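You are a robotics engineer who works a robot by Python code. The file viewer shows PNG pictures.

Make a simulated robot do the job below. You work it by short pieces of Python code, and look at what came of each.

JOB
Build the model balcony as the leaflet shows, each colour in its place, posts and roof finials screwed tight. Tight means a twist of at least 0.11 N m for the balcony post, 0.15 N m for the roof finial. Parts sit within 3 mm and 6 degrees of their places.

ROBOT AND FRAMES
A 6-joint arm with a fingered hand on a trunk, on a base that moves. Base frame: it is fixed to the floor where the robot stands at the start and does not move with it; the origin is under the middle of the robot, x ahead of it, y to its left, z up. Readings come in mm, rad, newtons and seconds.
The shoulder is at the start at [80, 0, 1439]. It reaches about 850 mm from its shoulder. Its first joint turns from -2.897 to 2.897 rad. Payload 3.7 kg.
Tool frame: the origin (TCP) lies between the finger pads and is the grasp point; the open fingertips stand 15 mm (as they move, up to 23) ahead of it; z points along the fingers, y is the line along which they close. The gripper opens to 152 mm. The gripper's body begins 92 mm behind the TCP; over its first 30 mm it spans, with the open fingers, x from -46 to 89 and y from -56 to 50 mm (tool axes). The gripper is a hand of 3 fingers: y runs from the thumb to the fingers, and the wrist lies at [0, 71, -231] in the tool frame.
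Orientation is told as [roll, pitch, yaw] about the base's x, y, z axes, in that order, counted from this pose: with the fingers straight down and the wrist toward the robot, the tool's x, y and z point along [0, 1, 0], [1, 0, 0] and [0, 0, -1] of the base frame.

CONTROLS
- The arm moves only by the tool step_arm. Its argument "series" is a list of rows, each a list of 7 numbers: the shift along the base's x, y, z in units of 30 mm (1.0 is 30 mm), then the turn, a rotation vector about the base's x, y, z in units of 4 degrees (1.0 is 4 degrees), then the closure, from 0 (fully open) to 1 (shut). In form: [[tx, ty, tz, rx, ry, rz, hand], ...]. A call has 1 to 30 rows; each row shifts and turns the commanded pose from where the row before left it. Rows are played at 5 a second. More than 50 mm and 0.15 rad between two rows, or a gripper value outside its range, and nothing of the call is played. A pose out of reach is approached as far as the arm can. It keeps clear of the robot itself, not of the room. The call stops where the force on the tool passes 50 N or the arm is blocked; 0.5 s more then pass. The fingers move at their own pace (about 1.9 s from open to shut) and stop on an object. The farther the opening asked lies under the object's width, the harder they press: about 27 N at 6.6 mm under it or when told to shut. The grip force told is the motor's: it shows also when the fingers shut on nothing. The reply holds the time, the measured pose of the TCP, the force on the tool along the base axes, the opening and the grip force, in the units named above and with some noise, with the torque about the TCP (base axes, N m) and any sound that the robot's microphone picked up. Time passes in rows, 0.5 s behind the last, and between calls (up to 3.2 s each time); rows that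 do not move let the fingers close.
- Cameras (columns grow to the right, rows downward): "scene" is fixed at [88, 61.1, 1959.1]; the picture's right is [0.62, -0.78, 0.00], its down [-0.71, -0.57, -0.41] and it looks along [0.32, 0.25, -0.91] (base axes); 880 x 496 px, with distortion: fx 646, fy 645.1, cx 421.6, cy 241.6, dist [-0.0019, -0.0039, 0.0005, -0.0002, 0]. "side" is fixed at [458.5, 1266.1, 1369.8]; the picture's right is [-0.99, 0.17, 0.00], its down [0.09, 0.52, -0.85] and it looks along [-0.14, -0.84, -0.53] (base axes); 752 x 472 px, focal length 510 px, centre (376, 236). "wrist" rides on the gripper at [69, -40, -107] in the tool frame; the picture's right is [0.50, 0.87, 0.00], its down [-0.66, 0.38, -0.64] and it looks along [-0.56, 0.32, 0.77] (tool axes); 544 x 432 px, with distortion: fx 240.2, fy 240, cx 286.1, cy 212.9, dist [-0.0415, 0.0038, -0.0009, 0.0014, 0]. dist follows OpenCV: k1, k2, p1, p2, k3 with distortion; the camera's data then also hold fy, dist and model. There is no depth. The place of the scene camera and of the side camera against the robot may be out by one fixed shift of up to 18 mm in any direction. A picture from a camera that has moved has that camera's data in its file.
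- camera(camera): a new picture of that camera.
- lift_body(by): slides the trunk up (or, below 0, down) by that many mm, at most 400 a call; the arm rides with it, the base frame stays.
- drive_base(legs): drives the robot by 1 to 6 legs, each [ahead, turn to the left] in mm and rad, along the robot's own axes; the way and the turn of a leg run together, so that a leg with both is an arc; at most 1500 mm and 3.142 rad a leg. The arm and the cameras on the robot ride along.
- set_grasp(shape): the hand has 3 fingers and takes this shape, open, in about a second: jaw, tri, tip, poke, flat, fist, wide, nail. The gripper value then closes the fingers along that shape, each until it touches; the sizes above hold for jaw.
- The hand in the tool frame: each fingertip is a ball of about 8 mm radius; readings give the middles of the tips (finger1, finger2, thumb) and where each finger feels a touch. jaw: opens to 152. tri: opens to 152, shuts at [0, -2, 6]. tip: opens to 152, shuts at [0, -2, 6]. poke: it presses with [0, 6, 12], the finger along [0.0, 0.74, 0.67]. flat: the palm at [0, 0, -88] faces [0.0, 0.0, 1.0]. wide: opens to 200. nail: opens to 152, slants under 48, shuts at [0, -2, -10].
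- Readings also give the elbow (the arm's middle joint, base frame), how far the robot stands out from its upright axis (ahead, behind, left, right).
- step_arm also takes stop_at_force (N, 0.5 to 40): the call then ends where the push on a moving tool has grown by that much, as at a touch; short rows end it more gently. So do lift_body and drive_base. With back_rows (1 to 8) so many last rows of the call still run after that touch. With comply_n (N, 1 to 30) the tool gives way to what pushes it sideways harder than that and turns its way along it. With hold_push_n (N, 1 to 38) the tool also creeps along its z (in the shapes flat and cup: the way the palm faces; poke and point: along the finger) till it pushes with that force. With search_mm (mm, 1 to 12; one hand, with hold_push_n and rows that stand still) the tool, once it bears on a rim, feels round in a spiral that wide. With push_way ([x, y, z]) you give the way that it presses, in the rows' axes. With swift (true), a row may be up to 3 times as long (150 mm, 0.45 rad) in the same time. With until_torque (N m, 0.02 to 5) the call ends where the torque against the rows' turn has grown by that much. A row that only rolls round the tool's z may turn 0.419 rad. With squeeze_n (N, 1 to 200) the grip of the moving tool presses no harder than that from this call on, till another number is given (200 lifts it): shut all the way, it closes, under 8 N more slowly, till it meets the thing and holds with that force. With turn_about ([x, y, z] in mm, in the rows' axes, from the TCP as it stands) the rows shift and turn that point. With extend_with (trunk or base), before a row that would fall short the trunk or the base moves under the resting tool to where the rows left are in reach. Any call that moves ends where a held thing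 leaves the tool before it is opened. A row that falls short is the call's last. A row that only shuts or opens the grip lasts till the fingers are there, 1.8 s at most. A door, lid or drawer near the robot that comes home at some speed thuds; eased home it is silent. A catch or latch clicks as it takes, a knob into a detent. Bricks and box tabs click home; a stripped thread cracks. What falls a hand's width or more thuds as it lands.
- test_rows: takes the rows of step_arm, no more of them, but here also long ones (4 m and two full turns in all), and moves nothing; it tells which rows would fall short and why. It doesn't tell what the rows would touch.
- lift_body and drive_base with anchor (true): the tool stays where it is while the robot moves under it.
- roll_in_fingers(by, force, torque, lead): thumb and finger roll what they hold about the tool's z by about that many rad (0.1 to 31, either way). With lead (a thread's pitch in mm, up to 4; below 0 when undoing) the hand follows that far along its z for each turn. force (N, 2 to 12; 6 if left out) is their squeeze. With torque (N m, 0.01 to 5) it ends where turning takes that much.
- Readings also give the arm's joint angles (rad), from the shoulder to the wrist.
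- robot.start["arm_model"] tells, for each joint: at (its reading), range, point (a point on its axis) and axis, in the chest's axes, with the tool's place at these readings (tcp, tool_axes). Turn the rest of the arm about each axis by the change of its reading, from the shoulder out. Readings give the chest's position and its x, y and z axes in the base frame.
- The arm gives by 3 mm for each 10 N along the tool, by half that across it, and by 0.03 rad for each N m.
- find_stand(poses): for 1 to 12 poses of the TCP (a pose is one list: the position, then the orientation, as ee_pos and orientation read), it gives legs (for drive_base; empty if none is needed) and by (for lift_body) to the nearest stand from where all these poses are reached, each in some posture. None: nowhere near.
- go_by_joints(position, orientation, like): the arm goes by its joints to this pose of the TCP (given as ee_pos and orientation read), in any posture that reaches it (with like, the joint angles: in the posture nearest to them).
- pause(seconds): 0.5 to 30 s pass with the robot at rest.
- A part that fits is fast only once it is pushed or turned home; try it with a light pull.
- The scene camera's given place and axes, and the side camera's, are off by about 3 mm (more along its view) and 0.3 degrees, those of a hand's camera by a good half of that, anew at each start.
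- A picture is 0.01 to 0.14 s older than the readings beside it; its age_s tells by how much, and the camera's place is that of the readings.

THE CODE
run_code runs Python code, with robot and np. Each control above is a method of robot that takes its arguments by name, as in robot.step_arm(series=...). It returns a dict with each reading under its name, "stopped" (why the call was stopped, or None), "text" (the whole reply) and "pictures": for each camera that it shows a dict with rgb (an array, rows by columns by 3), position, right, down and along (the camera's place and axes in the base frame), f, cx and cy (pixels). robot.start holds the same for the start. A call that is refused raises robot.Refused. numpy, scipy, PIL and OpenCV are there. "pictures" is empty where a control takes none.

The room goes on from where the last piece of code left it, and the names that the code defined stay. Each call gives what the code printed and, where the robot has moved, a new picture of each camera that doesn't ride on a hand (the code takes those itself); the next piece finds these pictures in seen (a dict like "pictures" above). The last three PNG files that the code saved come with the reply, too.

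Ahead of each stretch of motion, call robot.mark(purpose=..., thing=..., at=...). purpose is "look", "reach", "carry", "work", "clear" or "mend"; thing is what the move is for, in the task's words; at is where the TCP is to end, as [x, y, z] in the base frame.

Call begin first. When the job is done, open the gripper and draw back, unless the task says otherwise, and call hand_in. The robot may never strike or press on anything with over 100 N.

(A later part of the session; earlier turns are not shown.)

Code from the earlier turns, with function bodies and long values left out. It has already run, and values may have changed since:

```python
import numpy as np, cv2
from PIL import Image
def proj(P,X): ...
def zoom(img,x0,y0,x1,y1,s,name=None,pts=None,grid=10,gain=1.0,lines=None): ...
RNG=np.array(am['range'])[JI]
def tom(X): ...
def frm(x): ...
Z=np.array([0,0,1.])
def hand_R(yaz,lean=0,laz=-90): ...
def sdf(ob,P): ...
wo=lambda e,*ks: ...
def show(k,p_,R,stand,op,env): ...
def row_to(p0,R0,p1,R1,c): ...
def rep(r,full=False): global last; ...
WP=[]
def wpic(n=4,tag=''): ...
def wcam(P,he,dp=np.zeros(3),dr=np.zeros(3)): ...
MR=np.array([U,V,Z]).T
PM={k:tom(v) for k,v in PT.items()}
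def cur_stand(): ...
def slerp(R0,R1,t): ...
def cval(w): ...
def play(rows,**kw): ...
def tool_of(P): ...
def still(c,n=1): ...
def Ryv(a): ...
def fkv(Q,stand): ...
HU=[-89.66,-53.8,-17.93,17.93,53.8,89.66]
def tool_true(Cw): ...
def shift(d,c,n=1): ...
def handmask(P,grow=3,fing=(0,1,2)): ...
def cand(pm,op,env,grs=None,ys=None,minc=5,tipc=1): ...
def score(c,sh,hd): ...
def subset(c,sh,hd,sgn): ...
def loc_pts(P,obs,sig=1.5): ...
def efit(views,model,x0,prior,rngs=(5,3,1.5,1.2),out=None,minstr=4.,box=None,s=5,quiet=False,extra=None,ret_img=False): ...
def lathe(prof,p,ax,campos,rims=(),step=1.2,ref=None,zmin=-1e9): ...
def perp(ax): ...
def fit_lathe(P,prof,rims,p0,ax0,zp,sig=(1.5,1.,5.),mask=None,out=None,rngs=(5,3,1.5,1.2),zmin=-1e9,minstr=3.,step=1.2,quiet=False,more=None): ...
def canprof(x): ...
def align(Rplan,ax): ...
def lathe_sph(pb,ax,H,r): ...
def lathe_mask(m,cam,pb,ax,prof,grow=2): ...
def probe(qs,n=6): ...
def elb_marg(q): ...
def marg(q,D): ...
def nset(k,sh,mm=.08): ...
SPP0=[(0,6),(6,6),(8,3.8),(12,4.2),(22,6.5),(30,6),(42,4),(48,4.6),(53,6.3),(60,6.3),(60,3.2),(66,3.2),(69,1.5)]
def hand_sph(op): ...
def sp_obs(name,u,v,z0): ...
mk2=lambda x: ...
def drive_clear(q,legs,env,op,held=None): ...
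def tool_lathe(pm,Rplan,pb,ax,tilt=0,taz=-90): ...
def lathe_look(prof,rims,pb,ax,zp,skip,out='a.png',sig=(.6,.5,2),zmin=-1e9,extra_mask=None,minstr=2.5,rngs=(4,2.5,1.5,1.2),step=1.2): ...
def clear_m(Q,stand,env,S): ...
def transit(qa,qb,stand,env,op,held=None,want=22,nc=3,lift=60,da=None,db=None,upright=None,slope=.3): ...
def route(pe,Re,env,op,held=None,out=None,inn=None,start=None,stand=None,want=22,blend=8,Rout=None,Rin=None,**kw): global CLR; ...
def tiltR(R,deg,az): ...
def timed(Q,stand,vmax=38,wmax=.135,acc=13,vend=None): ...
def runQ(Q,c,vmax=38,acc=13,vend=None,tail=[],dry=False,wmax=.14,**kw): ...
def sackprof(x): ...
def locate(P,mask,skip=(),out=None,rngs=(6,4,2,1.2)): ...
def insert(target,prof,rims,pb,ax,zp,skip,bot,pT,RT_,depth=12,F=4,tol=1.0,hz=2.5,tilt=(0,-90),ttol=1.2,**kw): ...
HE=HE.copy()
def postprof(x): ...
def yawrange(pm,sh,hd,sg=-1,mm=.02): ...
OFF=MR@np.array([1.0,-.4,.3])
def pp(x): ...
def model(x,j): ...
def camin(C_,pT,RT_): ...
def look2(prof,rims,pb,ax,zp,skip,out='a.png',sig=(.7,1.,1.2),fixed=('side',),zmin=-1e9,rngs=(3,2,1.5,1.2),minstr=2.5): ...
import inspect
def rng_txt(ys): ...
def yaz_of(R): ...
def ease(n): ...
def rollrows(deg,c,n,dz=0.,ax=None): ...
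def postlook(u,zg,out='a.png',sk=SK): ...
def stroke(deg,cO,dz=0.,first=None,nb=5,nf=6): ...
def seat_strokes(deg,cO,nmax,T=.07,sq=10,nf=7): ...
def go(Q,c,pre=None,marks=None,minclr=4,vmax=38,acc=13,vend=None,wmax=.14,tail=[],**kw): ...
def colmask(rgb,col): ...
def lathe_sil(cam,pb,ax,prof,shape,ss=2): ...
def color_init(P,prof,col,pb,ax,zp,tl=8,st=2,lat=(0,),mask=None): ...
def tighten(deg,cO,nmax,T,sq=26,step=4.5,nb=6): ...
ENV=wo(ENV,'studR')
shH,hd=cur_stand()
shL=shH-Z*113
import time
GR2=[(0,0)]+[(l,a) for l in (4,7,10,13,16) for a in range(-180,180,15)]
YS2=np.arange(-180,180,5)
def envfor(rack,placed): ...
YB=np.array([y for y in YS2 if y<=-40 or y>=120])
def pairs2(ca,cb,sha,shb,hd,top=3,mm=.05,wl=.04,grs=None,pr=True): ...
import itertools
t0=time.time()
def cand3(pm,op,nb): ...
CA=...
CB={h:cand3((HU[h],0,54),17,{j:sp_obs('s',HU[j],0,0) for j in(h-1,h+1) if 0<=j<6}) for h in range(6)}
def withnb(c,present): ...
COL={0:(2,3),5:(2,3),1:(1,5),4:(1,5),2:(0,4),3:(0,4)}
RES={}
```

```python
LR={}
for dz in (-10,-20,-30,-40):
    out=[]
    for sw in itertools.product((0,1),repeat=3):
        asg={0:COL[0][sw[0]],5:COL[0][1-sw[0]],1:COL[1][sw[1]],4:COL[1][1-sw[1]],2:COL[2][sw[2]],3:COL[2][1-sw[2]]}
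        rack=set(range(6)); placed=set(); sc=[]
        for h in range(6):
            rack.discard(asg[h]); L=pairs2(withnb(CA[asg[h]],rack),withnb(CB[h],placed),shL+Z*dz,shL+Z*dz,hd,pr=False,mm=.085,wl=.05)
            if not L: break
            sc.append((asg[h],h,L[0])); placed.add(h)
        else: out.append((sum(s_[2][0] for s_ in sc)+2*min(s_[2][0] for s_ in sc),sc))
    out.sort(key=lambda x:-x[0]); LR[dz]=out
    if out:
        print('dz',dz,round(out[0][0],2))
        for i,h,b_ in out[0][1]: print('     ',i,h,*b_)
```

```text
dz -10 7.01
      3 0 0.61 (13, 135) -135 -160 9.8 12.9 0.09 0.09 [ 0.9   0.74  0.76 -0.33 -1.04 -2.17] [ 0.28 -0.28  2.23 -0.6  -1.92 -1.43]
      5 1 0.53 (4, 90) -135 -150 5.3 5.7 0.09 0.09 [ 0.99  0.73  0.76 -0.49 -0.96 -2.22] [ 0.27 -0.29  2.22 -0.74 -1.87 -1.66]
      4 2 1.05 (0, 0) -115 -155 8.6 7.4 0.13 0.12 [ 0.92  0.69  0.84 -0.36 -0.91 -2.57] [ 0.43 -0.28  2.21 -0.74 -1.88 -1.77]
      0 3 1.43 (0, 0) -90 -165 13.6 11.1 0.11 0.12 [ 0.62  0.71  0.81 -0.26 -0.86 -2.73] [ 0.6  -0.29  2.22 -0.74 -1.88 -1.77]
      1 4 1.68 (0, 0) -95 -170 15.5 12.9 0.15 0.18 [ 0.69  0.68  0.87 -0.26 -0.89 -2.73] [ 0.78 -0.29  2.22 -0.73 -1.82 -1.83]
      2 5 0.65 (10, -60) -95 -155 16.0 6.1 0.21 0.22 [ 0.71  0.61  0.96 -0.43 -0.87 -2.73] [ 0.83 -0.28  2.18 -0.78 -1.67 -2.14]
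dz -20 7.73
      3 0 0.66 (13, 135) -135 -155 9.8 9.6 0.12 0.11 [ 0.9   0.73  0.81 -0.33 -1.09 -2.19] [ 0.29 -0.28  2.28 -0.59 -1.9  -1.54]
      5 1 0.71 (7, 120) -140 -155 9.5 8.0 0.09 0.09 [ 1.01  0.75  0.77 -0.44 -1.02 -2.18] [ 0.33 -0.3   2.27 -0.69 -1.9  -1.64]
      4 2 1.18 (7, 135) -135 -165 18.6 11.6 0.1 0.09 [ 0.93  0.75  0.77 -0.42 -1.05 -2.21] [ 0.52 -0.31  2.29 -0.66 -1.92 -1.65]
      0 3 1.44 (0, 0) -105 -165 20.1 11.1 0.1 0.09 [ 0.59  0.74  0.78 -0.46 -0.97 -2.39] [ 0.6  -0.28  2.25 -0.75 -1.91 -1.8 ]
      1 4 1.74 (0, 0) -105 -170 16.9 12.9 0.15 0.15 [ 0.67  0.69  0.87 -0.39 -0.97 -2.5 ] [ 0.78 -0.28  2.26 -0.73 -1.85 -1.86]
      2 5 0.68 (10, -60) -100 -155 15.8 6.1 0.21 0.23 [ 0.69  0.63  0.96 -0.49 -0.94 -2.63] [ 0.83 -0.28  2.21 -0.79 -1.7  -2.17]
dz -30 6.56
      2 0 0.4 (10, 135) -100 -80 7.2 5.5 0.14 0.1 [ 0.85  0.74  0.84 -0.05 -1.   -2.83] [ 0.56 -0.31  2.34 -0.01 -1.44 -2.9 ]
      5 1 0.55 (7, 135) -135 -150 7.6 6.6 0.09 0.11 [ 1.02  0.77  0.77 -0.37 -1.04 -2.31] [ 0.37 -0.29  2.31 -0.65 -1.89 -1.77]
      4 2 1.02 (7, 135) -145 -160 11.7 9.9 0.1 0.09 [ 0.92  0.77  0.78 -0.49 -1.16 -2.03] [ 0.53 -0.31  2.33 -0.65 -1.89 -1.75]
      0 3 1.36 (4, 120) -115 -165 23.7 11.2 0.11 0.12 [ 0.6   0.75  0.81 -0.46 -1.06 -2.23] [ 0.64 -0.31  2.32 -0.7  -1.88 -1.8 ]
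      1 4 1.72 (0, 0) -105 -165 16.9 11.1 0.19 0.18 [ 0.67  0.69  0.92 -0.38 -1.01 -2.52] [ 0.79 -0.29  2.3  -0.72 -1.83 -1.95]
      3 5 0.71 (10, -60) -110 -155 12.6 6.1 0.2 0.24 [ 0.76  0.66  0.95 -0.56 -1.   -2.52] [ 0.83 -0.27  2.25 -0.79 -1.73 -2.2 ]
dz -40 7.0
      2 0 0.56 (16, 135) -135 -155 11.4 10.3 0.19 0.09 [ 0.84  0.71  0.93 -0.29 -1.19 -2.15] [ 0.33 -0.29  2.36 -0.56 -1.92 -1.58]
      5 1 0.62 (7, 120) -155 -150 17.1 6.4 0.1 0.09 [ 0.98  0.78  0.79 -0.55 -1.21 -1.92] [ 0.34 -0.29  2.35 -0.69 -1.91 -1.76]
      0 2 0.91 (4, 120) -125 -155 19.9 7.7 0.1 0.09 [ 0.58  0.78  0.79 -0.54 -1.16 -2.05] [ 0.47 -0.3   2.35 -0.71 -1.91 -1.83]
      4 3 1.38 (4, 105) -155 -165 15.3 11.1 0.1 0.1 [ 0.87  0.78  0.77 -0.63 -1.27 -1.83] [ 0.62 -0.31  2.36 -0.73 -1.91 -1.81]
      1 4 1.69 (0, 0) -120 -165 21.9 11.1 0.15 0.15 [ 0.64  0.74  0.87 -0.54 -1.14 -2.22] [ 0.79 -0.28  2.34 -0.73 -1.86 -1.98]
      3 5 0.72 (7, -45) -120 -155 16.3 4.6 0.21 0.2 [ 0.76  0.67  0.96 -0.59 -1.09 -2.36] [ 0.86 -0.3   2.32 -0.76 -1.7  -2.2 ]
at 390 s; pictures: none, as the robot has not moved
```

```python
shS=shL-Z*20; stS=(shS,hd)
def spR(yaz,g): return hand_R(yaz,g[0],yaz+g[1])
def sp_pose(uv,z,R): return frm([uv[0],uv[1],z])-R@np.array([0,.7,6])
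e1=envfor([0,1,2,4,5],[])
for g in ((13,135),(16,135),(16,150),(19,135)):
    print(g)
    for y in (-125,-135,-145):
        R=spR(y,g); show('pick%d'%y,tom(sp_pose(PM['sp3'],45,R)),R,stS,24,e1)
    for y in (-145,-155):
        for dl in (0,-4):
            R=spR(y,(g[0]+dl,g[1])); show('pl%d/%d'%(y,dl),tom(sp_pose((HU[0],0),54,R)),R,stS,17,e1)
```

```text
(13, 135)
    pick-125 [ 0.92  0.74  0.79 -0.23 -1.02 -2.4 ] 584 [(5.0, 'sp2pin', 'fing'), (7.7, 'sp2', 'fing'), (14.1, 'roomwall', 'fing')]
    pick-135 [ 0.9   0.74  0.81 -0.33 -1.08 -2.19] 582 [(8.5, 'sp2pin', 'fing'), (9.7, 'sp2', 'fing'), (10.6, 'sp4', 'fing')]
    pick-145 [ 0.88  0.74  0.81 -0.41 -1.15 -1.99] 582 [(4.2, 'sp4', 'fing'), (5.6, 'sp4pin', 'fing'), (12.6, 'sp2', 'fing')]
    pl-145/0 [ 0.33 -0.3   2.29 -0.55 -1.79 -1.7 ] 321 [(3.5, 'PL', 'fing'), (9.6, 'PLc', 'fing'), (16.8, 'PLt', 'palm')]
   pl-145/-4 [ 0.26 -0.26  2.26 -0.62 -1.86 -1.71] 328 [(2.4, 'PL', 'fing'), (8.7, 'PLc', 'fing'), (9.7, 'PLt', 'palm')]
    pl-155/0 [ 0.29 -0.28  2.28 -0.59 -1.9  -1.54] 324 [(10.2, 'PL', 'fing'), (12.2, 'PLc', 'fing'), (19.1, 'PLt', 'palm')]
   pl-155/-4 [ 0.25 -0.24  2.24 -0.65 -1.97 -1.56] 333 [(9.5, 'PL', 'fing'), (11.5, 'PLc', 'fing'), (11.8, 'PLt', 'palm')]
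(16, 135)
    pick-125 [ 0.94  0.76  0.77 -0.16 -1.01 -2.43] 586 [(6.9, 'sp2pin', 'fing'), (8.7, 'sp2', 'fing'), (13.7, 'roomwall', 'fing')]
    pick-135 [ 0.92  0.74  0.81 -0.26 -1.07 -2.21] 582 [(9.7, 'sp4', 'fing'), (10.1, 'sp2pin', 'fing'), (10.7, 'sp2', 'fing')]
    pick-145 [ 0.91  0.72  0.83 -0.35 -1.14 -2.01] 580 [(3.4, 'sp4', 'fing'), (5.2, 'sp4pin', 'fing'), (13.4, 'sp2', 'fing')]
    pl-145/0 [ 0.38 -0.33  2.31 -0.5  -1.74 -1.71] 316 [(4.7, 'PL', 'fing'), (10.3, 'PLc', 'fing'), (21.8, 'PLt', 'fing')]
   pl-145/-4 [ 0.31 -0.29  2.28 -0.57 -1.81 -1.7 ] 322 [(3.1, 'PL', 'fing'), (9.3, 'PLc', 'fing'), (15.0, 'PLt', 'palm')]
    pl-155/0 [ 0.33 -0.32  2.3  -0.55 -1.84 -1.53] 319 [(10.9, 'PL', 'fing'), (12.8, 'PLc', 'fing'), (24.2, 'PLt', 'palm')]
   pl-155/-4 [ 0.28 -0.27  2.27 -0.61 -1.92 -1.55] 326 [(10.0, 'PL', 'fing'), (12.0, 'PLc', 'fing'), (17.5, 'PLt', 'palm')]
(16, 150)
    pick-125 [ 0.93  0.87  0.55 -0.19 -0.97 -2.42] 599 [(6.4, 'sp2pin', 'fing'), (8.3, 'sp2', 'fing'), (8.7, 'roomwall', 'palm')]
    pick-135 [ 0.92  0.84  0.6  -0.27 -1.05 -2.21] 597 [(10.2, 'sp2pin', 'fing'), (10.4, 'sp4', 'fing'), (10.5, 'sp2', 'fing')]
    pick-145 [ 0.91  0.83  0.64 -0.34 -1.12 -2.02] 595 [(3.9, 'sp4', 'fing'), (6.2, 'sp4pin', 'fing'), (13.5, 'sp2', 'fing')]
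    pl-145/0 [ 0.43 -0.28  2.28 -0.45 -1.79 -1.79] 322 [(8.0, 'PL', 'fing'), (10.3, 'PLc', 'fing'), (25.1, 'PLt', 'fing')]
   pl-145/-4 [ 0.35 -0.26  2.27 -0.54 -1.85 -1.76] 327 [(5.7, 'PL', 'fing'), (9.4, 'PLc', 'fing'), (17.6, 'PLt', 'palm')]
    pl-155/0 [ 0.4  -0.27  2.28 -0.49 -1.88 -1.61] 323 [(13.0, 'PLc', 'fing'), (13.1, 'PL', 'fing'), (26.8, 'PLt', 'palm')]
   pl-155/-4 [ 0.33 -0.24  2.25 -0.57 -1.94 -1.61] 330 [(12.0, 'PL', 'fing'), (12.1, 'PLc', 'fing'), (18.7, 'PLt', 'palm')]
(19, 135)
    pick-125 [ 0.96  0.77  0.73 -0.1  -1.   -2.46] 589 [(8.8, 'sp2pin', 'fing'), (9.8, 'sp2', 'fing'), (13.4, 'roomwall', 'fing')]
    pick-135 [ 0.95  0.74  0.8  -0.2  -1.06 -2.24] 583 [(9.0, 'sp4', 'fing'), (11.6, 'sp2', 'fing'), (11.6, 'sp4pin', 'fing')]
    pick-145 [ 0.93  0.71  0.85 -0.29 -1.13 -2.04] 579 [(2.6, 'sp4', 'fing'), (4.6, 'sp4pin', 'fing'), (13.9, 'sp2', 'fing')]
    pl-145/0 [ 0.43 -0.36  2.32 -0.44 -1.68 -1.72] 313 [(6.4, 'PL', 'fing'), (11.1, 'PLc', 'fing'), (25.3, 'PLt', 'fing')]
   pl-145/-4 [ 0.36 -0.32  2.3  -0.52 -1.76 -1.71] 318 [(4.3, 'PL', 'fing'), (10.1, 'PLc', 'fing'), (20.5, 'PLt', 'fing')]
    pl-155/0 [ 0.37 -0.35  2.32 -0.5  -1.78 -1.53] 314 [(12.1, 'PL', 'fing'), (13.5, 'PLc', 'fing'), (28.0, 'PLt', 'fing')]
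   pl-155/-4 [ 0.32 -0.3   2.29 -0.56 -1.86 -1.53] 321 [(10.6, 'PL', 'fing'), (12.6, 'PLc', 'fing'), (22.5, 'PLt', 'palm')]
at 390 s; pictures: none, as the robot has not moved
```

```python
g0=(13,135); Rp=spR(-135,g0); ppre=sp_pose(PM['sp3'],45+30,Rp)-MR@OFF
pe=ppre+Z*133
Q=route(pe,Rp,ENV,36,out=Z*98,Rout=hand_R(165))
p_,R_,_,_=fkv(Q,cur_stand()); print(tom(p_[::len(p_)//8]))
```

```text
clear: [(8.9, 'PR', 'fing', 0.0), (12.1, 'PRt', 'fing', 0.18), (12.5, 'PRt', 'palm', 0.0), (19.0, 'roomwall', 'fing', 1.0), (20.9, 'wsR', 'fing', 0.51), (23.3, 'PRc', 'fing', 0.0)]
  q min [ 0.9  -0.17  0.94 -0.75 -1.96 -2.23] max [ 1.22  0.73  2.2  -0.31 -1.2  -1.14] margin 0.05
  length 499 top 232
[[134.89   0.39  95.53]
 [134.86   0.48 143.54]
 [134.77   0.78 191.35]
 [122.63  51.18 218.79]
 [101.3  115.28 227.45]
 [ 75.21 178.01 232.26]
 [ 48.38 240.44 228.16]
 [ 22.86 302.61 217.06]
 [ -1.58 357.07 212.86]]
at 390 s; pictures: none, as the robot has not moved
```

```python
cf=lambda t: cval(36) if t<.45 else cval(24)
r=go(Q,cf,pre=(('clear','balcony post',np.array(last['ee_pos'])+Z*98),still(cval(36))),marks=('reach','red spindle',ppre))
if r and not r['stopped']:
    r=robot.lift_body(by=-133); rep(r)
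    P=wpic(6); Image.fromarray(P['rgb']).resize((1088,864),Image.LANCZOS).save('c.png')
    print(tom(ppre),tom(cur_stand()[0]))
```

```text
18 rows: every row is in reach
t 391.5 m [134.33  -0.48  95.73] F [-0.9, 0.0, 0.5] T [-0.01, 0.0, -0.01] w 35.4 g 0.0 stop None
    ['mean force: [0.08, 0.17, 1.35]', "joints allow a turn about the tool's z of: [0.0, -1.745]"]
t 395.6 m [ -5.87 364.57 213.33] F [-0.3, 0.3, -0.6] T [-0.03, -0.01, 0.04] w 22.4 g 0.0 stop None
    ["joints allow a turn about the tool's z of: [0.524, -0.524]"]
t 397.7 m [ -6.66 363.71  80.43] F [-0.5, 0.7, -0.6] T [0.0, 0.0, -0.01] w 22.4 g 0.1 stop None
[ -5.09 363.88  80.43] [  10.59 -201.37  558.54]
at 398 s; pictures: scene, side, c.png
```

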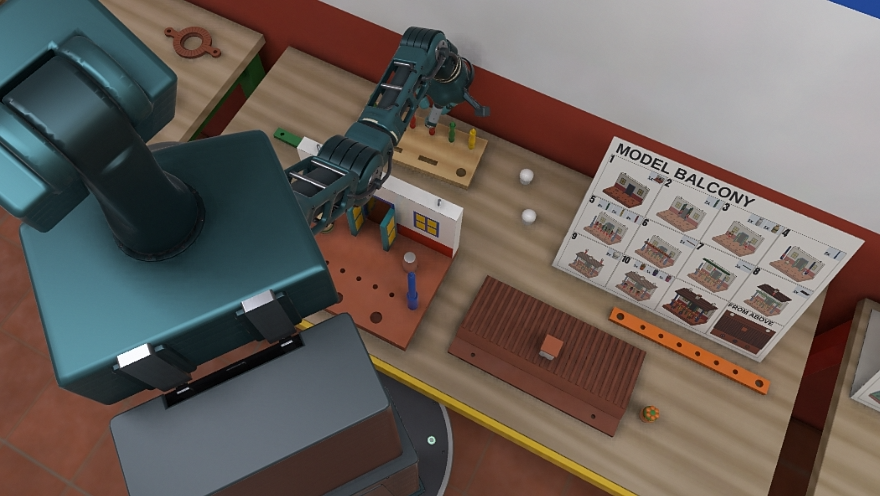

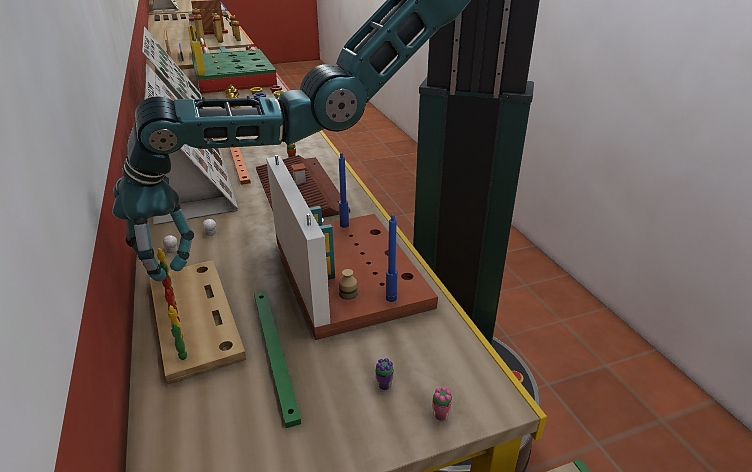

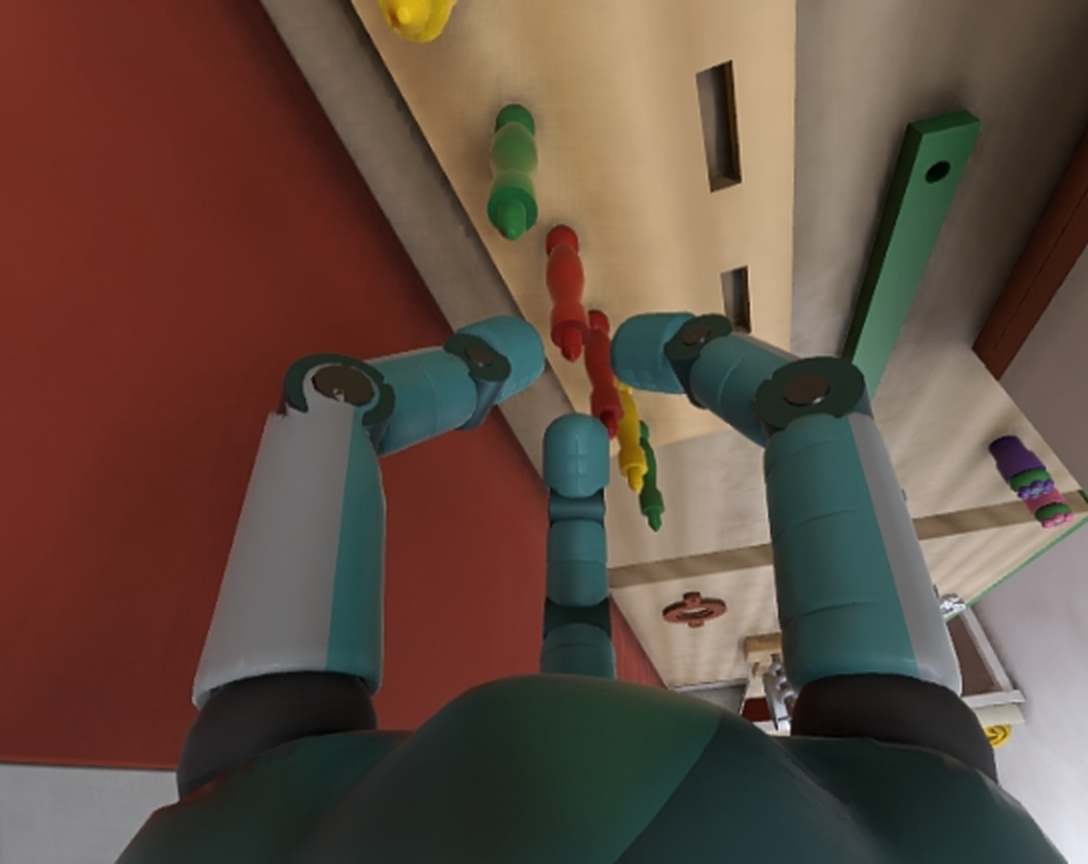

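```python
PSP=P
cam=wcam(P,HE)
def sil_lines(cam,uv,z0,prof):
    Pn,Tn,vis=lathe(prof,frm([uv[0],uv[1],z0]),Z,cam['position'],(),1.)
    return proj(cam,Pn[vis()])
pts=np.vstack([sil_lines(cam,PM['sp%d'%i],-10,SPP0) for i in (3,4)])
c1=zoom(P['rgb'],230,40,320,200,6,None,gain=1.4); c2=c1.copy()
for p_ in pts: cv2.circle(c2,(int((p_[0]-230+.5)*6),int((p_[1]-40+.5)*6)),1,(255,255,255),-1)
Image.fromarray(np.hstack([c1,c2])).save('a.png')
print(len(WP),[ (i,tom(w['ee'])) for i,w in enumerate(WP) if tom(w['ee'])[1]>200])
```

```text
63 [(1, array([ 11.14, 305.93, 140.23])), (2, array([  6.46, 300.45,  92.13])), (3, array([  7.86, 303.33,  93.73])), (4, array([  7.57, 304.41, 116.03])), (10, array([-75.26, 300.45, 126.53])), (11, array([-76.64, 299.2 , 119.33])), (23, array([-284.98,  278.5 ,   54.53])), (24, array([-288.96,  279.51,    7.23])), (25, array([-289.27,  279.47,    5.63])), (29, array([-138.24,  288.2 ,   76.33])), (30, array([-140.2 ,  288.08,   97.93])), (45, array([ 91.35, 305.01,  76.53])), (46, array([ 88.61, 306.07, 189.53])), (62, array([ -6.66, 363.71,  80.43]))]
at 398 s; pictures: a.png
```

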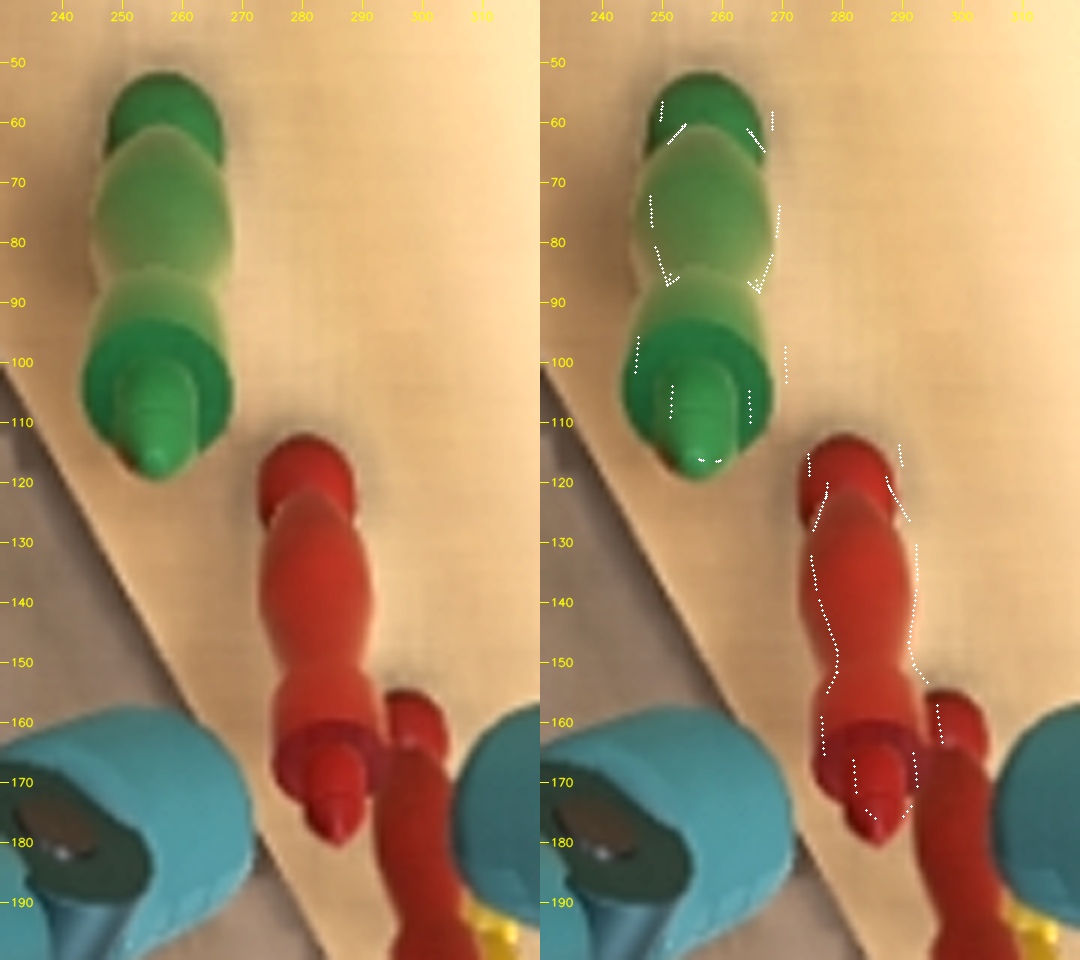

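```python
ims=[]
for k in (1,2,4,10,11,29,30,45):
    W_=WP[k]; cam=wcam(W_,HE); bestv=None
    for i in range(6):
        X=frm([[*PM['sp%d'%i][:2],-10],[*PM['sp%d'%i][:2],60]]); uv=proj(cam,X); cc=(X-cam['position'])@cam['along']
        if (cc>20).all() and (uv[:,0]>0).all() and (uv[:,0]<544).all() and (uv[:,1]>0).all() and (uv[:,1]<432).all():
            hm=handmask(W_); ln=np.linspace(uv[0],uv[1],12).astype(int); fr=1-hm[ln[:,1],ln[:,0]].astype(bool).mean()
            L_=np.linalg.norm(uv[1]-uv[0]); print(k,i,int(L_),round(fr,2),end=' | ')
            if fr>.9 and (bestv is None or L_>bestv[0]): bestv=(L_,i,uv)
    print()
    if bestv:
        c=bestv[2].mean(0); x0,y0=int(max(0,min(544-100,c[0]-50))),int(max(0,min(432-100,c[1]-50)))
        ims.append(zoom(W_['rgb'],x0,y0,x0+100,y0+100,4,None,gain=1.3,grid=50))
while len(ims)%4: ims.append(np.zeros_like(ims[0]))
Image.fromarray(np.vstack([np.hstack(ims[i:i+4]) for i in range(0,len(ims),4)])).save('a.png')
```

```text
1 1 34 1.0 | 1 2 14 1.0 | 1 3 19 1.0 | 1 4 31 1.0 | 1 5 40 1.0 | 
2 2 25 1.0 | 2 3 47 1.0 | 2 4 60 1.0 | 2 5 67 1.0 | 
4 1 36 1.0 | 4 2 21 1.0 | 4 3 36 1.0 | 4 4 48 1.0 | 4 5 54 1.0 | 
10 0 17 1.0 | 10 1 28 1.0 | 10 2 41 1.0 | 10 3 49 1.0 | 10 4 54 1.0 | 10 5 57 1.0 | 
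11 0 19 1.0 | 11 1 29 1.0 | 11 2 42 1.0 | 11 3 51 1.0 | 11 4 56 1.0 | 11 5 58 1.0 | 
29 0 52 0.83 | 29 1 46 1.0 | 
30 0 43 1.0 | 30 1 37 1.0 | 
45 0 50 0.83 | 45 1 51 1.0 | 45 2 53 0.0 | 45 3 54 0.0 | 45 4 54 1.0 | 45 5 54 0.25 |
at 398 s; pictures: a.png
```

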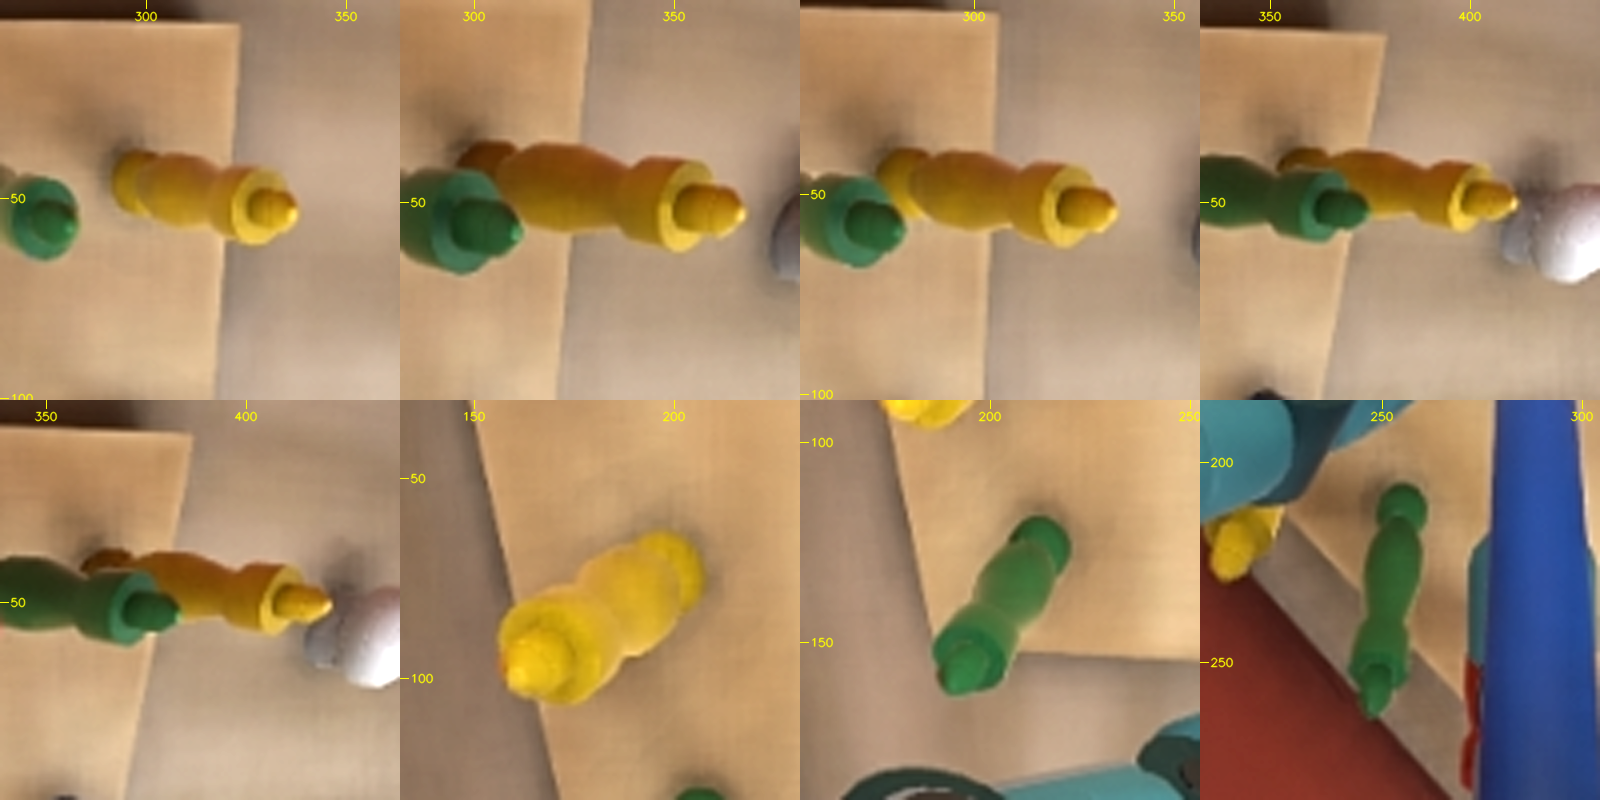

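```python
prs=[(2,5),(4,5),(30,0),(29,1),(45,4),(62,4),(62,3),(1,5),(10,5),(45,1)]
zs=[11,15,19,23,27,31,35,39,43,47]
def spprof(y):
    return [(0,y[0]),(y[1],y[0]),(y[1]+2.5,y[2])]+[(z,r_) for z,r_ in zip(zs,y[3:13])]+[(y[13],y[14]),(y[15],y[14]),(y[15],y[16]),(y[17],y[16]),(y[18],y[19])]
y0=np.array([6.2,5,3.8, 4.0,5.2,6.2,6.5,6.4,5.9,5.2,4.5,4.1,4.8, 52,6.2,59,3.2,66,71.5,.9])
sy=np.array([.3,1.5,.7]+[.5]*10+[2,.3,1.5,.3,1.5,1.5,.4])
ref=spprof(y0); RIM=(0,14,15)
views=[];cams=[]
for k,i in prs:
    W_=WP[k]; cam=wcam(W_,HE); m=handmask(W_)
    for j in (i-1,i+1):
        if 0<=j<6 and np.linalg.norm(frm(PM['sp%d'%j])-cam['position'])<np.linalg.norm(frm(PM['sp%d'%i])-cam['position'])+10:
            m=m|cv2.dilate(lathe_sil(cam,frm([*PM['sp%d'%j][:2],-10]),Z,ref,m.shape,1),np.ones((5,5),np.uint8))
    views.append((W_['f32'],m)); cams.append(cam)
def spmodel(x,j):
    k,i=prs[j]; o=x[20+3*j:23+3*j]; Pn,Tn,vis=lathe(spprof(x[:20]),frm(np.array([*PM['sp%d'%i][:2],-10])+o),Z,cams[j]['position'],(0,14),1.5,ref=ref); return Pn,Tn,cams[j],vis
x0=np.r_[y0,np.zeros(3*len(prs))]; pri=np.r_[sy,np.tile([2,2,.7],len(prs))]
pri1=pri.copy(); pri1[:20]*=.05
t0=time.time()
x1=efit(views,spmodel,x0,pri1,(4,3),minstr=3,quiet=True)
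xs=efit(views,spmodel,np.r_[y0,x1[20:]],pri,(2.5,2,1.5,1.2),out='a.png',minstr=3,extra=lambda x:np.diff(x[3:12],3)/.15)
print(time.time()-t0); print(np.round(np.array(spprof(xs[:20])),2).tolist()); print(xs[20:].reshape(-1,3))
im=Image.open('a.png'); w_,h_=im.size; Image.fromarray(np.vstack([np.array(im)[:,:w_//2],np.array(im)[:,w_//2:2*(w_//2)]])).resize((w_//4,h_)).save('a.png')
```

```text
efit n 876 med 0.20 inl 0.88 x [ 6.27  6.72  5.11  4.81  5.91  6.56  6.84  6.82  6.38  5.64  4.88  4.25  6.05 53.5   6.42 57.09  3.35 64.85 69.42  0.66  2.23  1.12 -0.35  1.49  1.21 -0.
 -2.61  1.9   0.83 -1.7   0.33 -0.03 -2.45  6.02 -1.84 -1.84  1.93 -0.21 -3.48  2.17  0.09  2.36  0.94  0.68  2.13  0.54 -1.48 -3.43  5.38 -0.42] sd [0.03 0.88 0.37 0.1  0.05 0.04 0.04 0.04 0.04 0.04 0.05 0.05 0.05 0.44 0.02 0.1  0.03 0.17 0.61 0.37 0.4  0.03 0.4  0.37 0.04 0.44 0.22 0.14 0.44 0.14 0.19
 0.53 0.36 0.27 0.43 0.16 0.07 0.38 0.26 0.06 0.36 0.29 0.04 0.49 0.61 0.04 0.5  0.77 0.25 0.47]
187.23966526985168
[[0.0, 6.27], [6.72, 6.27], [9.22, 5.11], [11.0, 4.81], [15.0, 5.91], [19.0, 6.56], [23.0, 6.84], [27.0, 6.82], [31.0, 6.38], [35.0, 5.64], [39.0, 4.88], [43.0, 4.25], [47.0, 6.05], [53.5, 6.42], [57.09, 6.42], [57.09, 3.35], [64.85, 3.35], [69.42, 0.66]]
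[[ 2.23  1.12 -0.35]
 [ 1.49  1.21 -0.  ]
 [-2.61  1.9   0.83]
 [-1.7   0.33 -0.03]
 [-2.45  6.02 -1.84]
 [-1.84  1.93 -0.21]
 [-3.48  2.17  0.09]
 [ 2.36  0.94  0.68]
 [ 2.13  0.54 -1.48]
 [-3.43  5.38 -0.42]]
at 398 s; pictures: a.png
```

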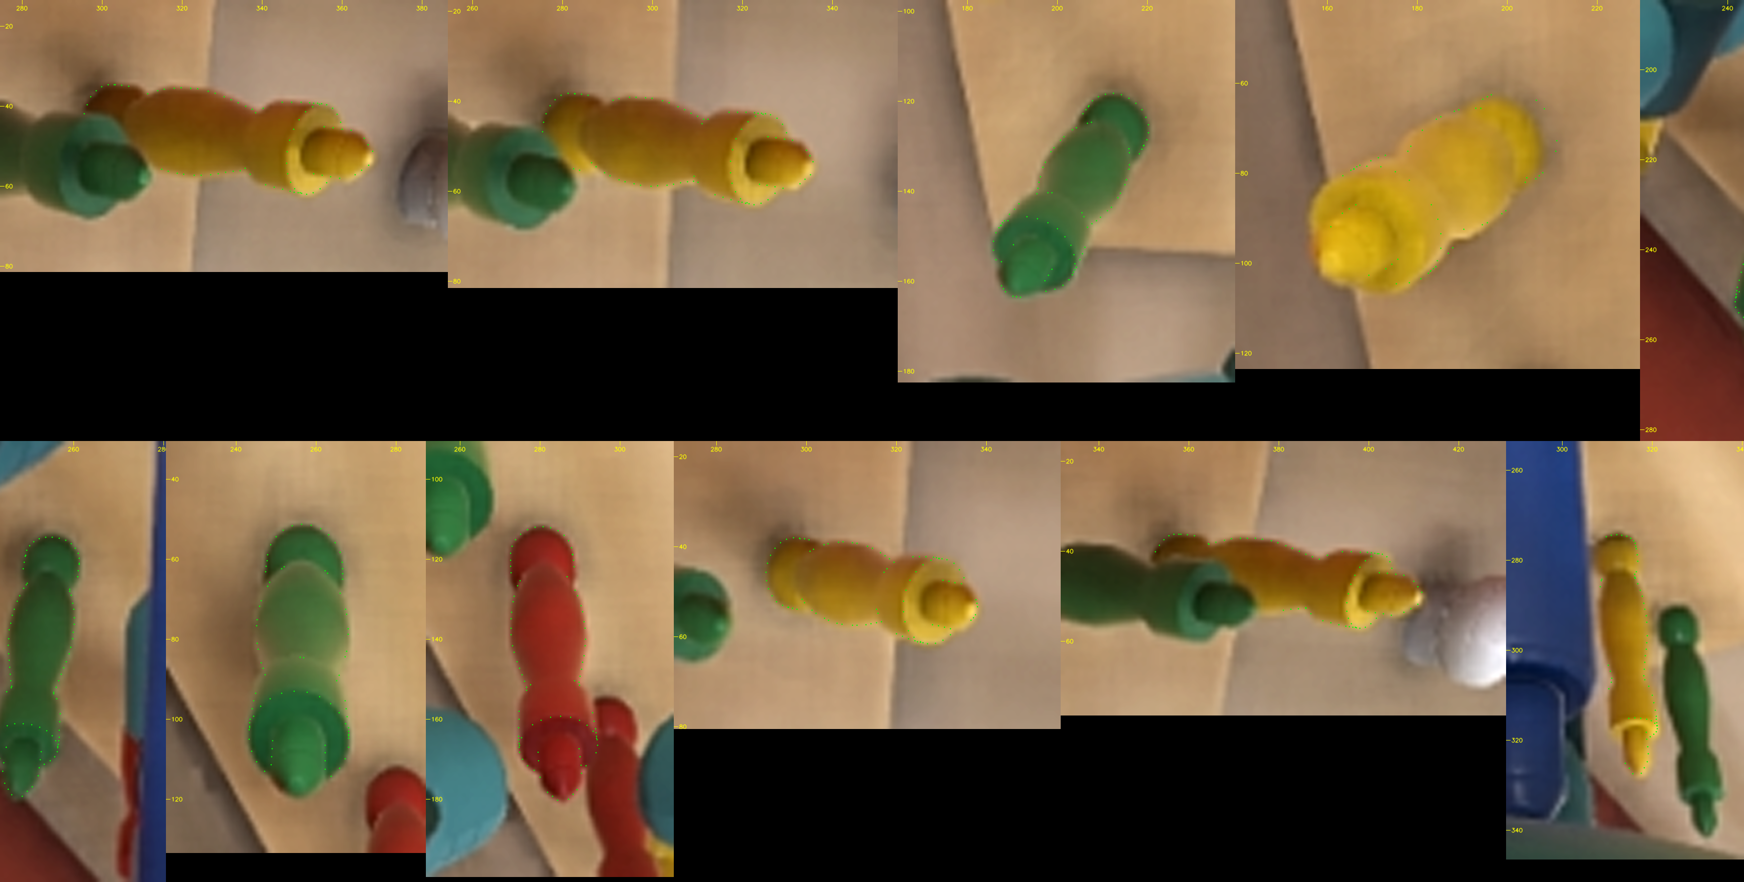

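```python
SPB=[(0.0,6.22),(6.7,6.22),(9.2,5.05),(11.0,4.75),(15.0,5.85),(19.0,6.5),(23.0,6.78),(27.0,6.76),(31.0,6.32),(35.0,5.6),(39.0,4.83),(43.0,4.25),(47.3,6.05),(50,6.33),(57.5,6.33),(57.5,3.3),(65.2,3.3),(69.8,0.66)]
SPR=(0,14)
p0,R0=tool_of(PSP)
pg=sp_pose(PM['sp3'][:2]+np.array([-2.5,2.1]),43,Rp); print(tom(pg),tom(p0))
d=pg-p0; lat=d*[1,1,0]
rows=[[float(x) for x in row_to(p0,R0,p0+lat*.7-Z*6,slerp(R0,Rp,.7),cval(23))],[float(x) for x in row_to(p0+lat*.7-Z*6,slerp(R0,Rp,.7),p0+lat-Z*15,Rp,cval(23))]]
rest=-d[2]-15; rows+=shift(-Z*rest*.6,cval(23))+shift(-Z*rest*.4,cval(23))
for r_ in rows: r_[6]=cval(24)
r=play(rows)
P=wpic(5); p_,R_=tool_of(P)
pb0=R_.T@(frm([*(PM['sp3'][:2]+np.array([-2.5,2.1])),-10])-p_); ax0=R_.T@Z
pbS,axS=fit_lathe(P,SPB,SPR,pb0,ax0,53,(2,.8,.7),out='a.png',rngs=(4,3,2,1.5,1.2),minstr=2.5)
print(pb0,pbS,'head',pbS+axS*53,last['fingertips'])
```

```text
[ -7.79 364.92  48.73] [ -7.13 363.43  79.67]
t 399.1 m [ -6.76 364.24  49.33] F [0.6, -0.4, 0.2] T [0.02, 0.0, 0.0] w 22.4 g 0.1 stop None
    ["joints allow a turn about the tool's z of: [0.349, -0.524]"]
  efit n 135 med 0.19 inl 0.87 x [ 1.26 -0.05  1.27  0.68 -1.  ] sd [0.2  0.28 0.3  0.12 0.17]
[ 8.19 -6.91 57.17] [ 7.14 -7.35 55.95] head [-0.17  0.74  4.09] [[16.9, 9.9, 6.2], [-17.1, 9.9, 6.4], [0.1, -20.4, 5.6]]
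at 399 s; pictures: scene, side, a.png
```

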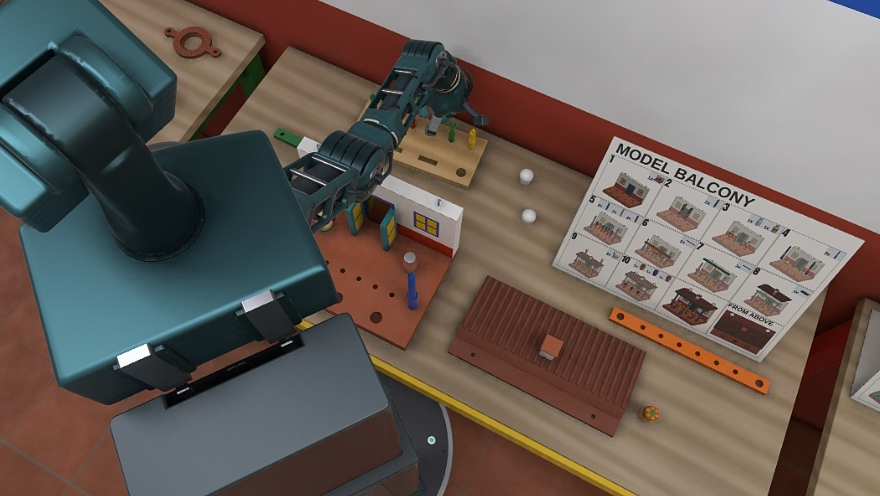

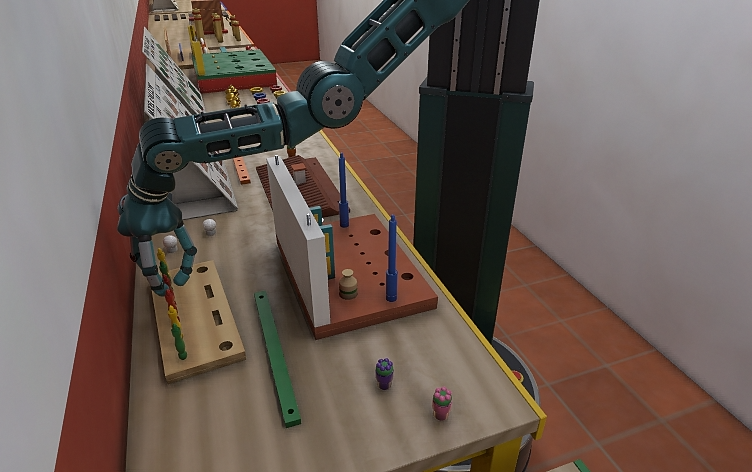

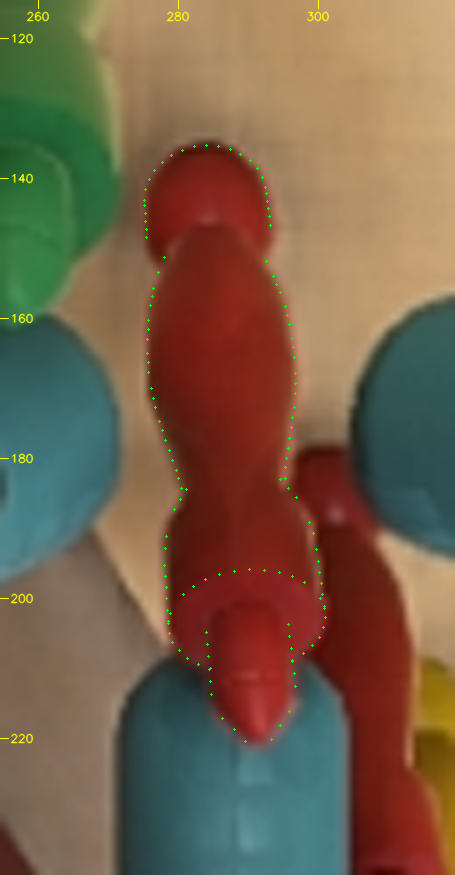

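```python
r=play(still(1.,2),squeeze_n=10)
P=wpic(5)
pbS,axS=fit_lathe(P,SPB,SPR,pbS,axS,53,(1,.7,1.5),out='a.png',rngs=(3,2,1.5,1.2),minstr=2.5)
print(pbS,'head',pbS+axS*53,np.degrees(np.arccos(-axS[2])),last['fingertips'])
ENV=wo(ENV,'sp3','sp3pin')
held=lathe_sph(pbS-axS*12,axS,82,6.3)
pgo,Rgo=tool_lathe(np.array([HU[0],0,19.])-OFF,spR(-155,g0),pbS,axS)
Q=route(pgo,Rgo,ENV,10,held=held,out=Z*24,inn=-Z*14,want=20)
p_,R_,_,_=fkv(Q,cur_stand()); print(tom(p_[::len(p_)//12])); print([round(np.degrees(np.arccos((x@axS)[2]))) for x in R_[::len(p_)//12]])
```

```text
t 400.5 m [ -6.66 364.22  49.23] F [-0.2, 0.6, -0.7] T [-0.01, 0.02, -0.01] w 8.9 g 10.1 stop None
    ['mean force: [-0.09, -0.22, 0.23]', 'touch: [[5.6, 2.9, 6.0], [-4.8, 4.3, 5.3], [-0.1, -5.4, 4.5]]', "joints allow a turn about the tool's z of: [0.349, -0.524]"]
  efit n 79 med 0.24 inl 0.84 x [-0.1   0.63  0.35  0.1  -0.06] sd [0.25 0.36 0.37 0.18 0.25]
[ 6.41 -7.12 55.74] head [-0.85  0.88  3.85] 11.75886874080103 [[11.6, 6.2, 5.6], [-10.1, 5.9, 4.9], [-0.3, -12.0, 5.9]]
  clear: [(-12.2, 'rack', 'held', 0.0), (3.8, 'table', 'held', 0.0), (4.9, 'floor', 'held', 1.0), (10.2, 'sp2pin', 'fing', 0.0), (10.9, 'PL', 'fing', 1.0), (11.8, 'sp2', 'fing', 0.0)]
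  q min [ 0.17 -0.25  0.76 -1.12 -2.03 -2.65] max [ 0.9   0.76  2.58 -0.32 -1.06 -1.6 ] margin -0.02
  length 602 top 266
[[ -7.07 365.7   48.05]
 [ -7.46 361.38  88.08]
 [ -9.11 346.16 122.31]
 [-11.85 321.91 159.01]
 [-15.71 288.47 196.16]
 [-20.65 248.4  228.94]
 [-27.2  203.23 253.75]
 [-36.51 153.72 265.79]
 [-48.37 103.9  258.96]
 [-60.86  66.39 228.43]
 [-71.24  48.46 185.87]
 [-79.63  29.61 138.74]
 [-86.61   4.54  93.89]]
[1, 1, 4, 7, 11, 16, 20, 23, 24, 23, 19, 11, 1]
at 401 s; pictures: scene, side, a.png
```

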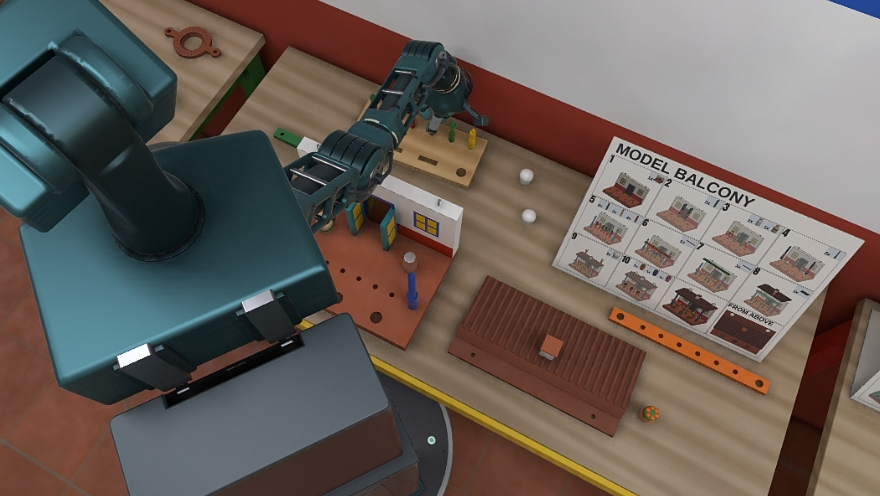

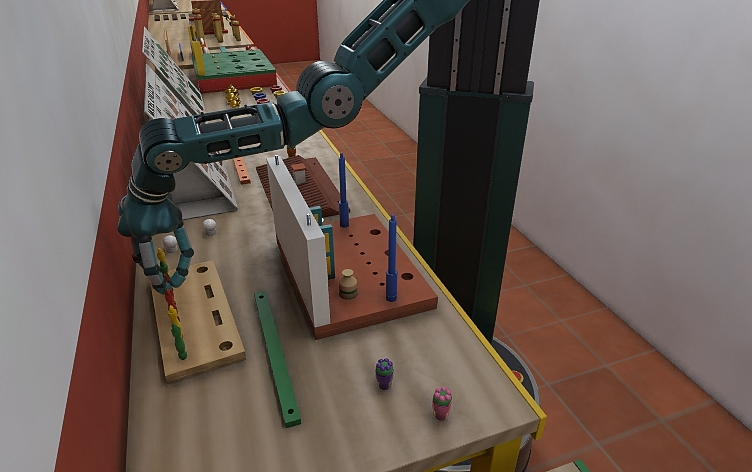

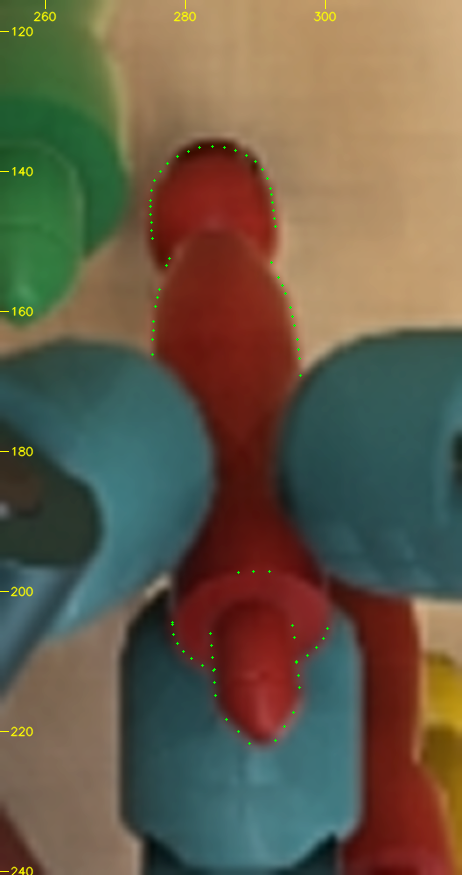

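```python
src=inspect.getsource(transit).replace('*500','*2500').replace('max_nfev=28','max_nfev=40')
exec(src)
t0=time.time()
envq=wo(ENV,'rack')
Q=route(pgo,Rgo,envq,10,held=held,out=Z*24,inn=-Z*14,want=18,nc=4)
p_,R_,_,_=fkv(Q,cur_stand()); print(tom(p_[::len(p_)//12])); print([round(np.degrees(np.arccos((x@axS)[2]))) for x in R_[::len(p_)//12]],time.time()-t0)
print(RNG)
```

```text
clear: [(3.8, 'table', 'held', 0.0), (4.9, 'floor', 'held', 1.0), (10.2, 'sp2pin', 'fing', 0.0), (10.9, 'PL', 'fing', 1.0), (11.8, 'sp2', 'fing', 0.0), (12.6, 'sp4', 'fing', 0.0)]
  q min [ 0.29 -0.25  0.76 -0.63 -2.03 -2.23] max [ 0.9   0.76  2.56 -0.32 -1.06 -1.6 ] margin -0.02
  length 598 top 206
[[  -7.07  365.7    48.05]
 [  -8.6   362.01   88.94]
 [ -23.75  340.54  117.56]
 [ -52.88  306.49  138.02]
 [ -85.67  271.89  153.5 ]
 [-119.29  238.31  169.41]
 [-150.92  203.14  185.89]
 [-175.49  162.16  200.27]
 [-178.15  114.11  205.39]
 [-148.12   76.91  193.72]
 [-113.24   48.2   172.42]
 [ -89.22   21.95  138.19]
 [ -86.87    2.43   92.88]]
[1, 1, 2, 2, 3, 5, 8, 12, 15, 15, 12, 7, 1] 24.094569206237793
[[-2.86  2.86]
 [-1.15  2.16]
 [ 0.03  2.57]
 [-2.86  2.86]
 [-2.01  0.96]
 [-3.    3.  ]]
at 401 s; pictures: none, as the robot has not moved
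```

```python
st=cur_stand()
for y in (-147,-150,-153,-156):
    for z in (0,17,28):
        pgo,Rgo=tool_lathe(np.array([HU[0],0,z])-OFF,spR(y,g0),pbS,axS); show('%d z%d'%(y,z),tom(pgo)+OFF,Rgo,st,10 if z else 18,ENV)
```

```text
-147 z0 [ 0.31 -0.29  2.27 -0.57 -1.83 -1.67] 326 [(4.6, 'PL', 'fing'), (8.7, 'PLc', 'fing'), (15.6, 'PLt', 'palm')]
    -147 z17 [ 0.31 -0.27  2.32 -0.58 -1.89 -1.71] 312 [(4.6, 'PL', 'fing'), (14.3, 'PLt', 'fing'), (16.5, 'PLc', 'fing')]
    -147 z28 [ 0.31 -0.26  2.36 -0.59 -1.93 -1.74] 304 [(4.6, 'PL', 'fing'), (11.8, 'PLt', 'fing'), (22.4, 'PLc', 'fing')]
     -150 z0 [ 0.3  -0.28  2.26 -0.58 -1.86 -1.62] 327 [(6.7, 'PL', 'fing'), (9.7, 'PLc', 'fing'), (16.4, 'PLt', 'palm')]
    -150 z17 [ 0.3  -0.27  2.32 -0.6  -1.92 -1.66] 314 [(6.6, 'PL', 'fing'), (15.6, 'PLt', 'fing'), (16.9, 'PLc', 'fing')]
    -150 z28 [ 0.3  -0.25  2.35 -0.61 -1.96 -1.69] 305 [(6.6, 'PL', 'fing'), (13.3, 'PLt', 'fing'), (22.7, 'PLc', 'fing')]
     -153 z0 [ 0.29 -0.28  2.26 -0.59 -1.89 -1.57] 328 [(8.7, 'PL', 'fing'), (10.7, 'PLc', 'fing'), (17.2, 'PLt', 'palm')]
    -153 z17 [ 0.29 -0.26  2.31 -0.61 -1.95 -1.62] 315 [(8.6, 'PL', 'fing'), (16.9, 'PLt', 'fing'), (17.3, 'PLc', 'fing')]
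    -153 z28 [ 0.29 -0.25  2.35 -0.62 -1.99 -1.65] 306 [(8.6, 'PL', 'fing'), (14.8, 'PLt', 'fing'), (23.0, 'PLc', 'fing')]
     -156 z0 [ 0.28 -0.27  2.25 -0.6  -1.92 -1.53] 330 [(10.8, 'PL', 'fing'), (11.6, 'PLc', 'fing'), (17.5, 'PLt', 'palm')]
    -156 z17 [ 0.28 -0.25  2.31 -0.62 -1.98 -1.57] 316 [(10.6, 'PL', 'fing'), (17.7, 'PLc', 'fing'), (18.3, 'PLt', 'fing')]
    -156 z28 [ 0.28 -0.24  2.34 -0.63 -2.02 -1.6 ] 308 [(10.6, 'PL', 'fing'), (16.4, 'PLt', 'fing'), (23.4, 'PLc', 'fing')]
at 401 s; pictures: none, as the robot has not moved
```

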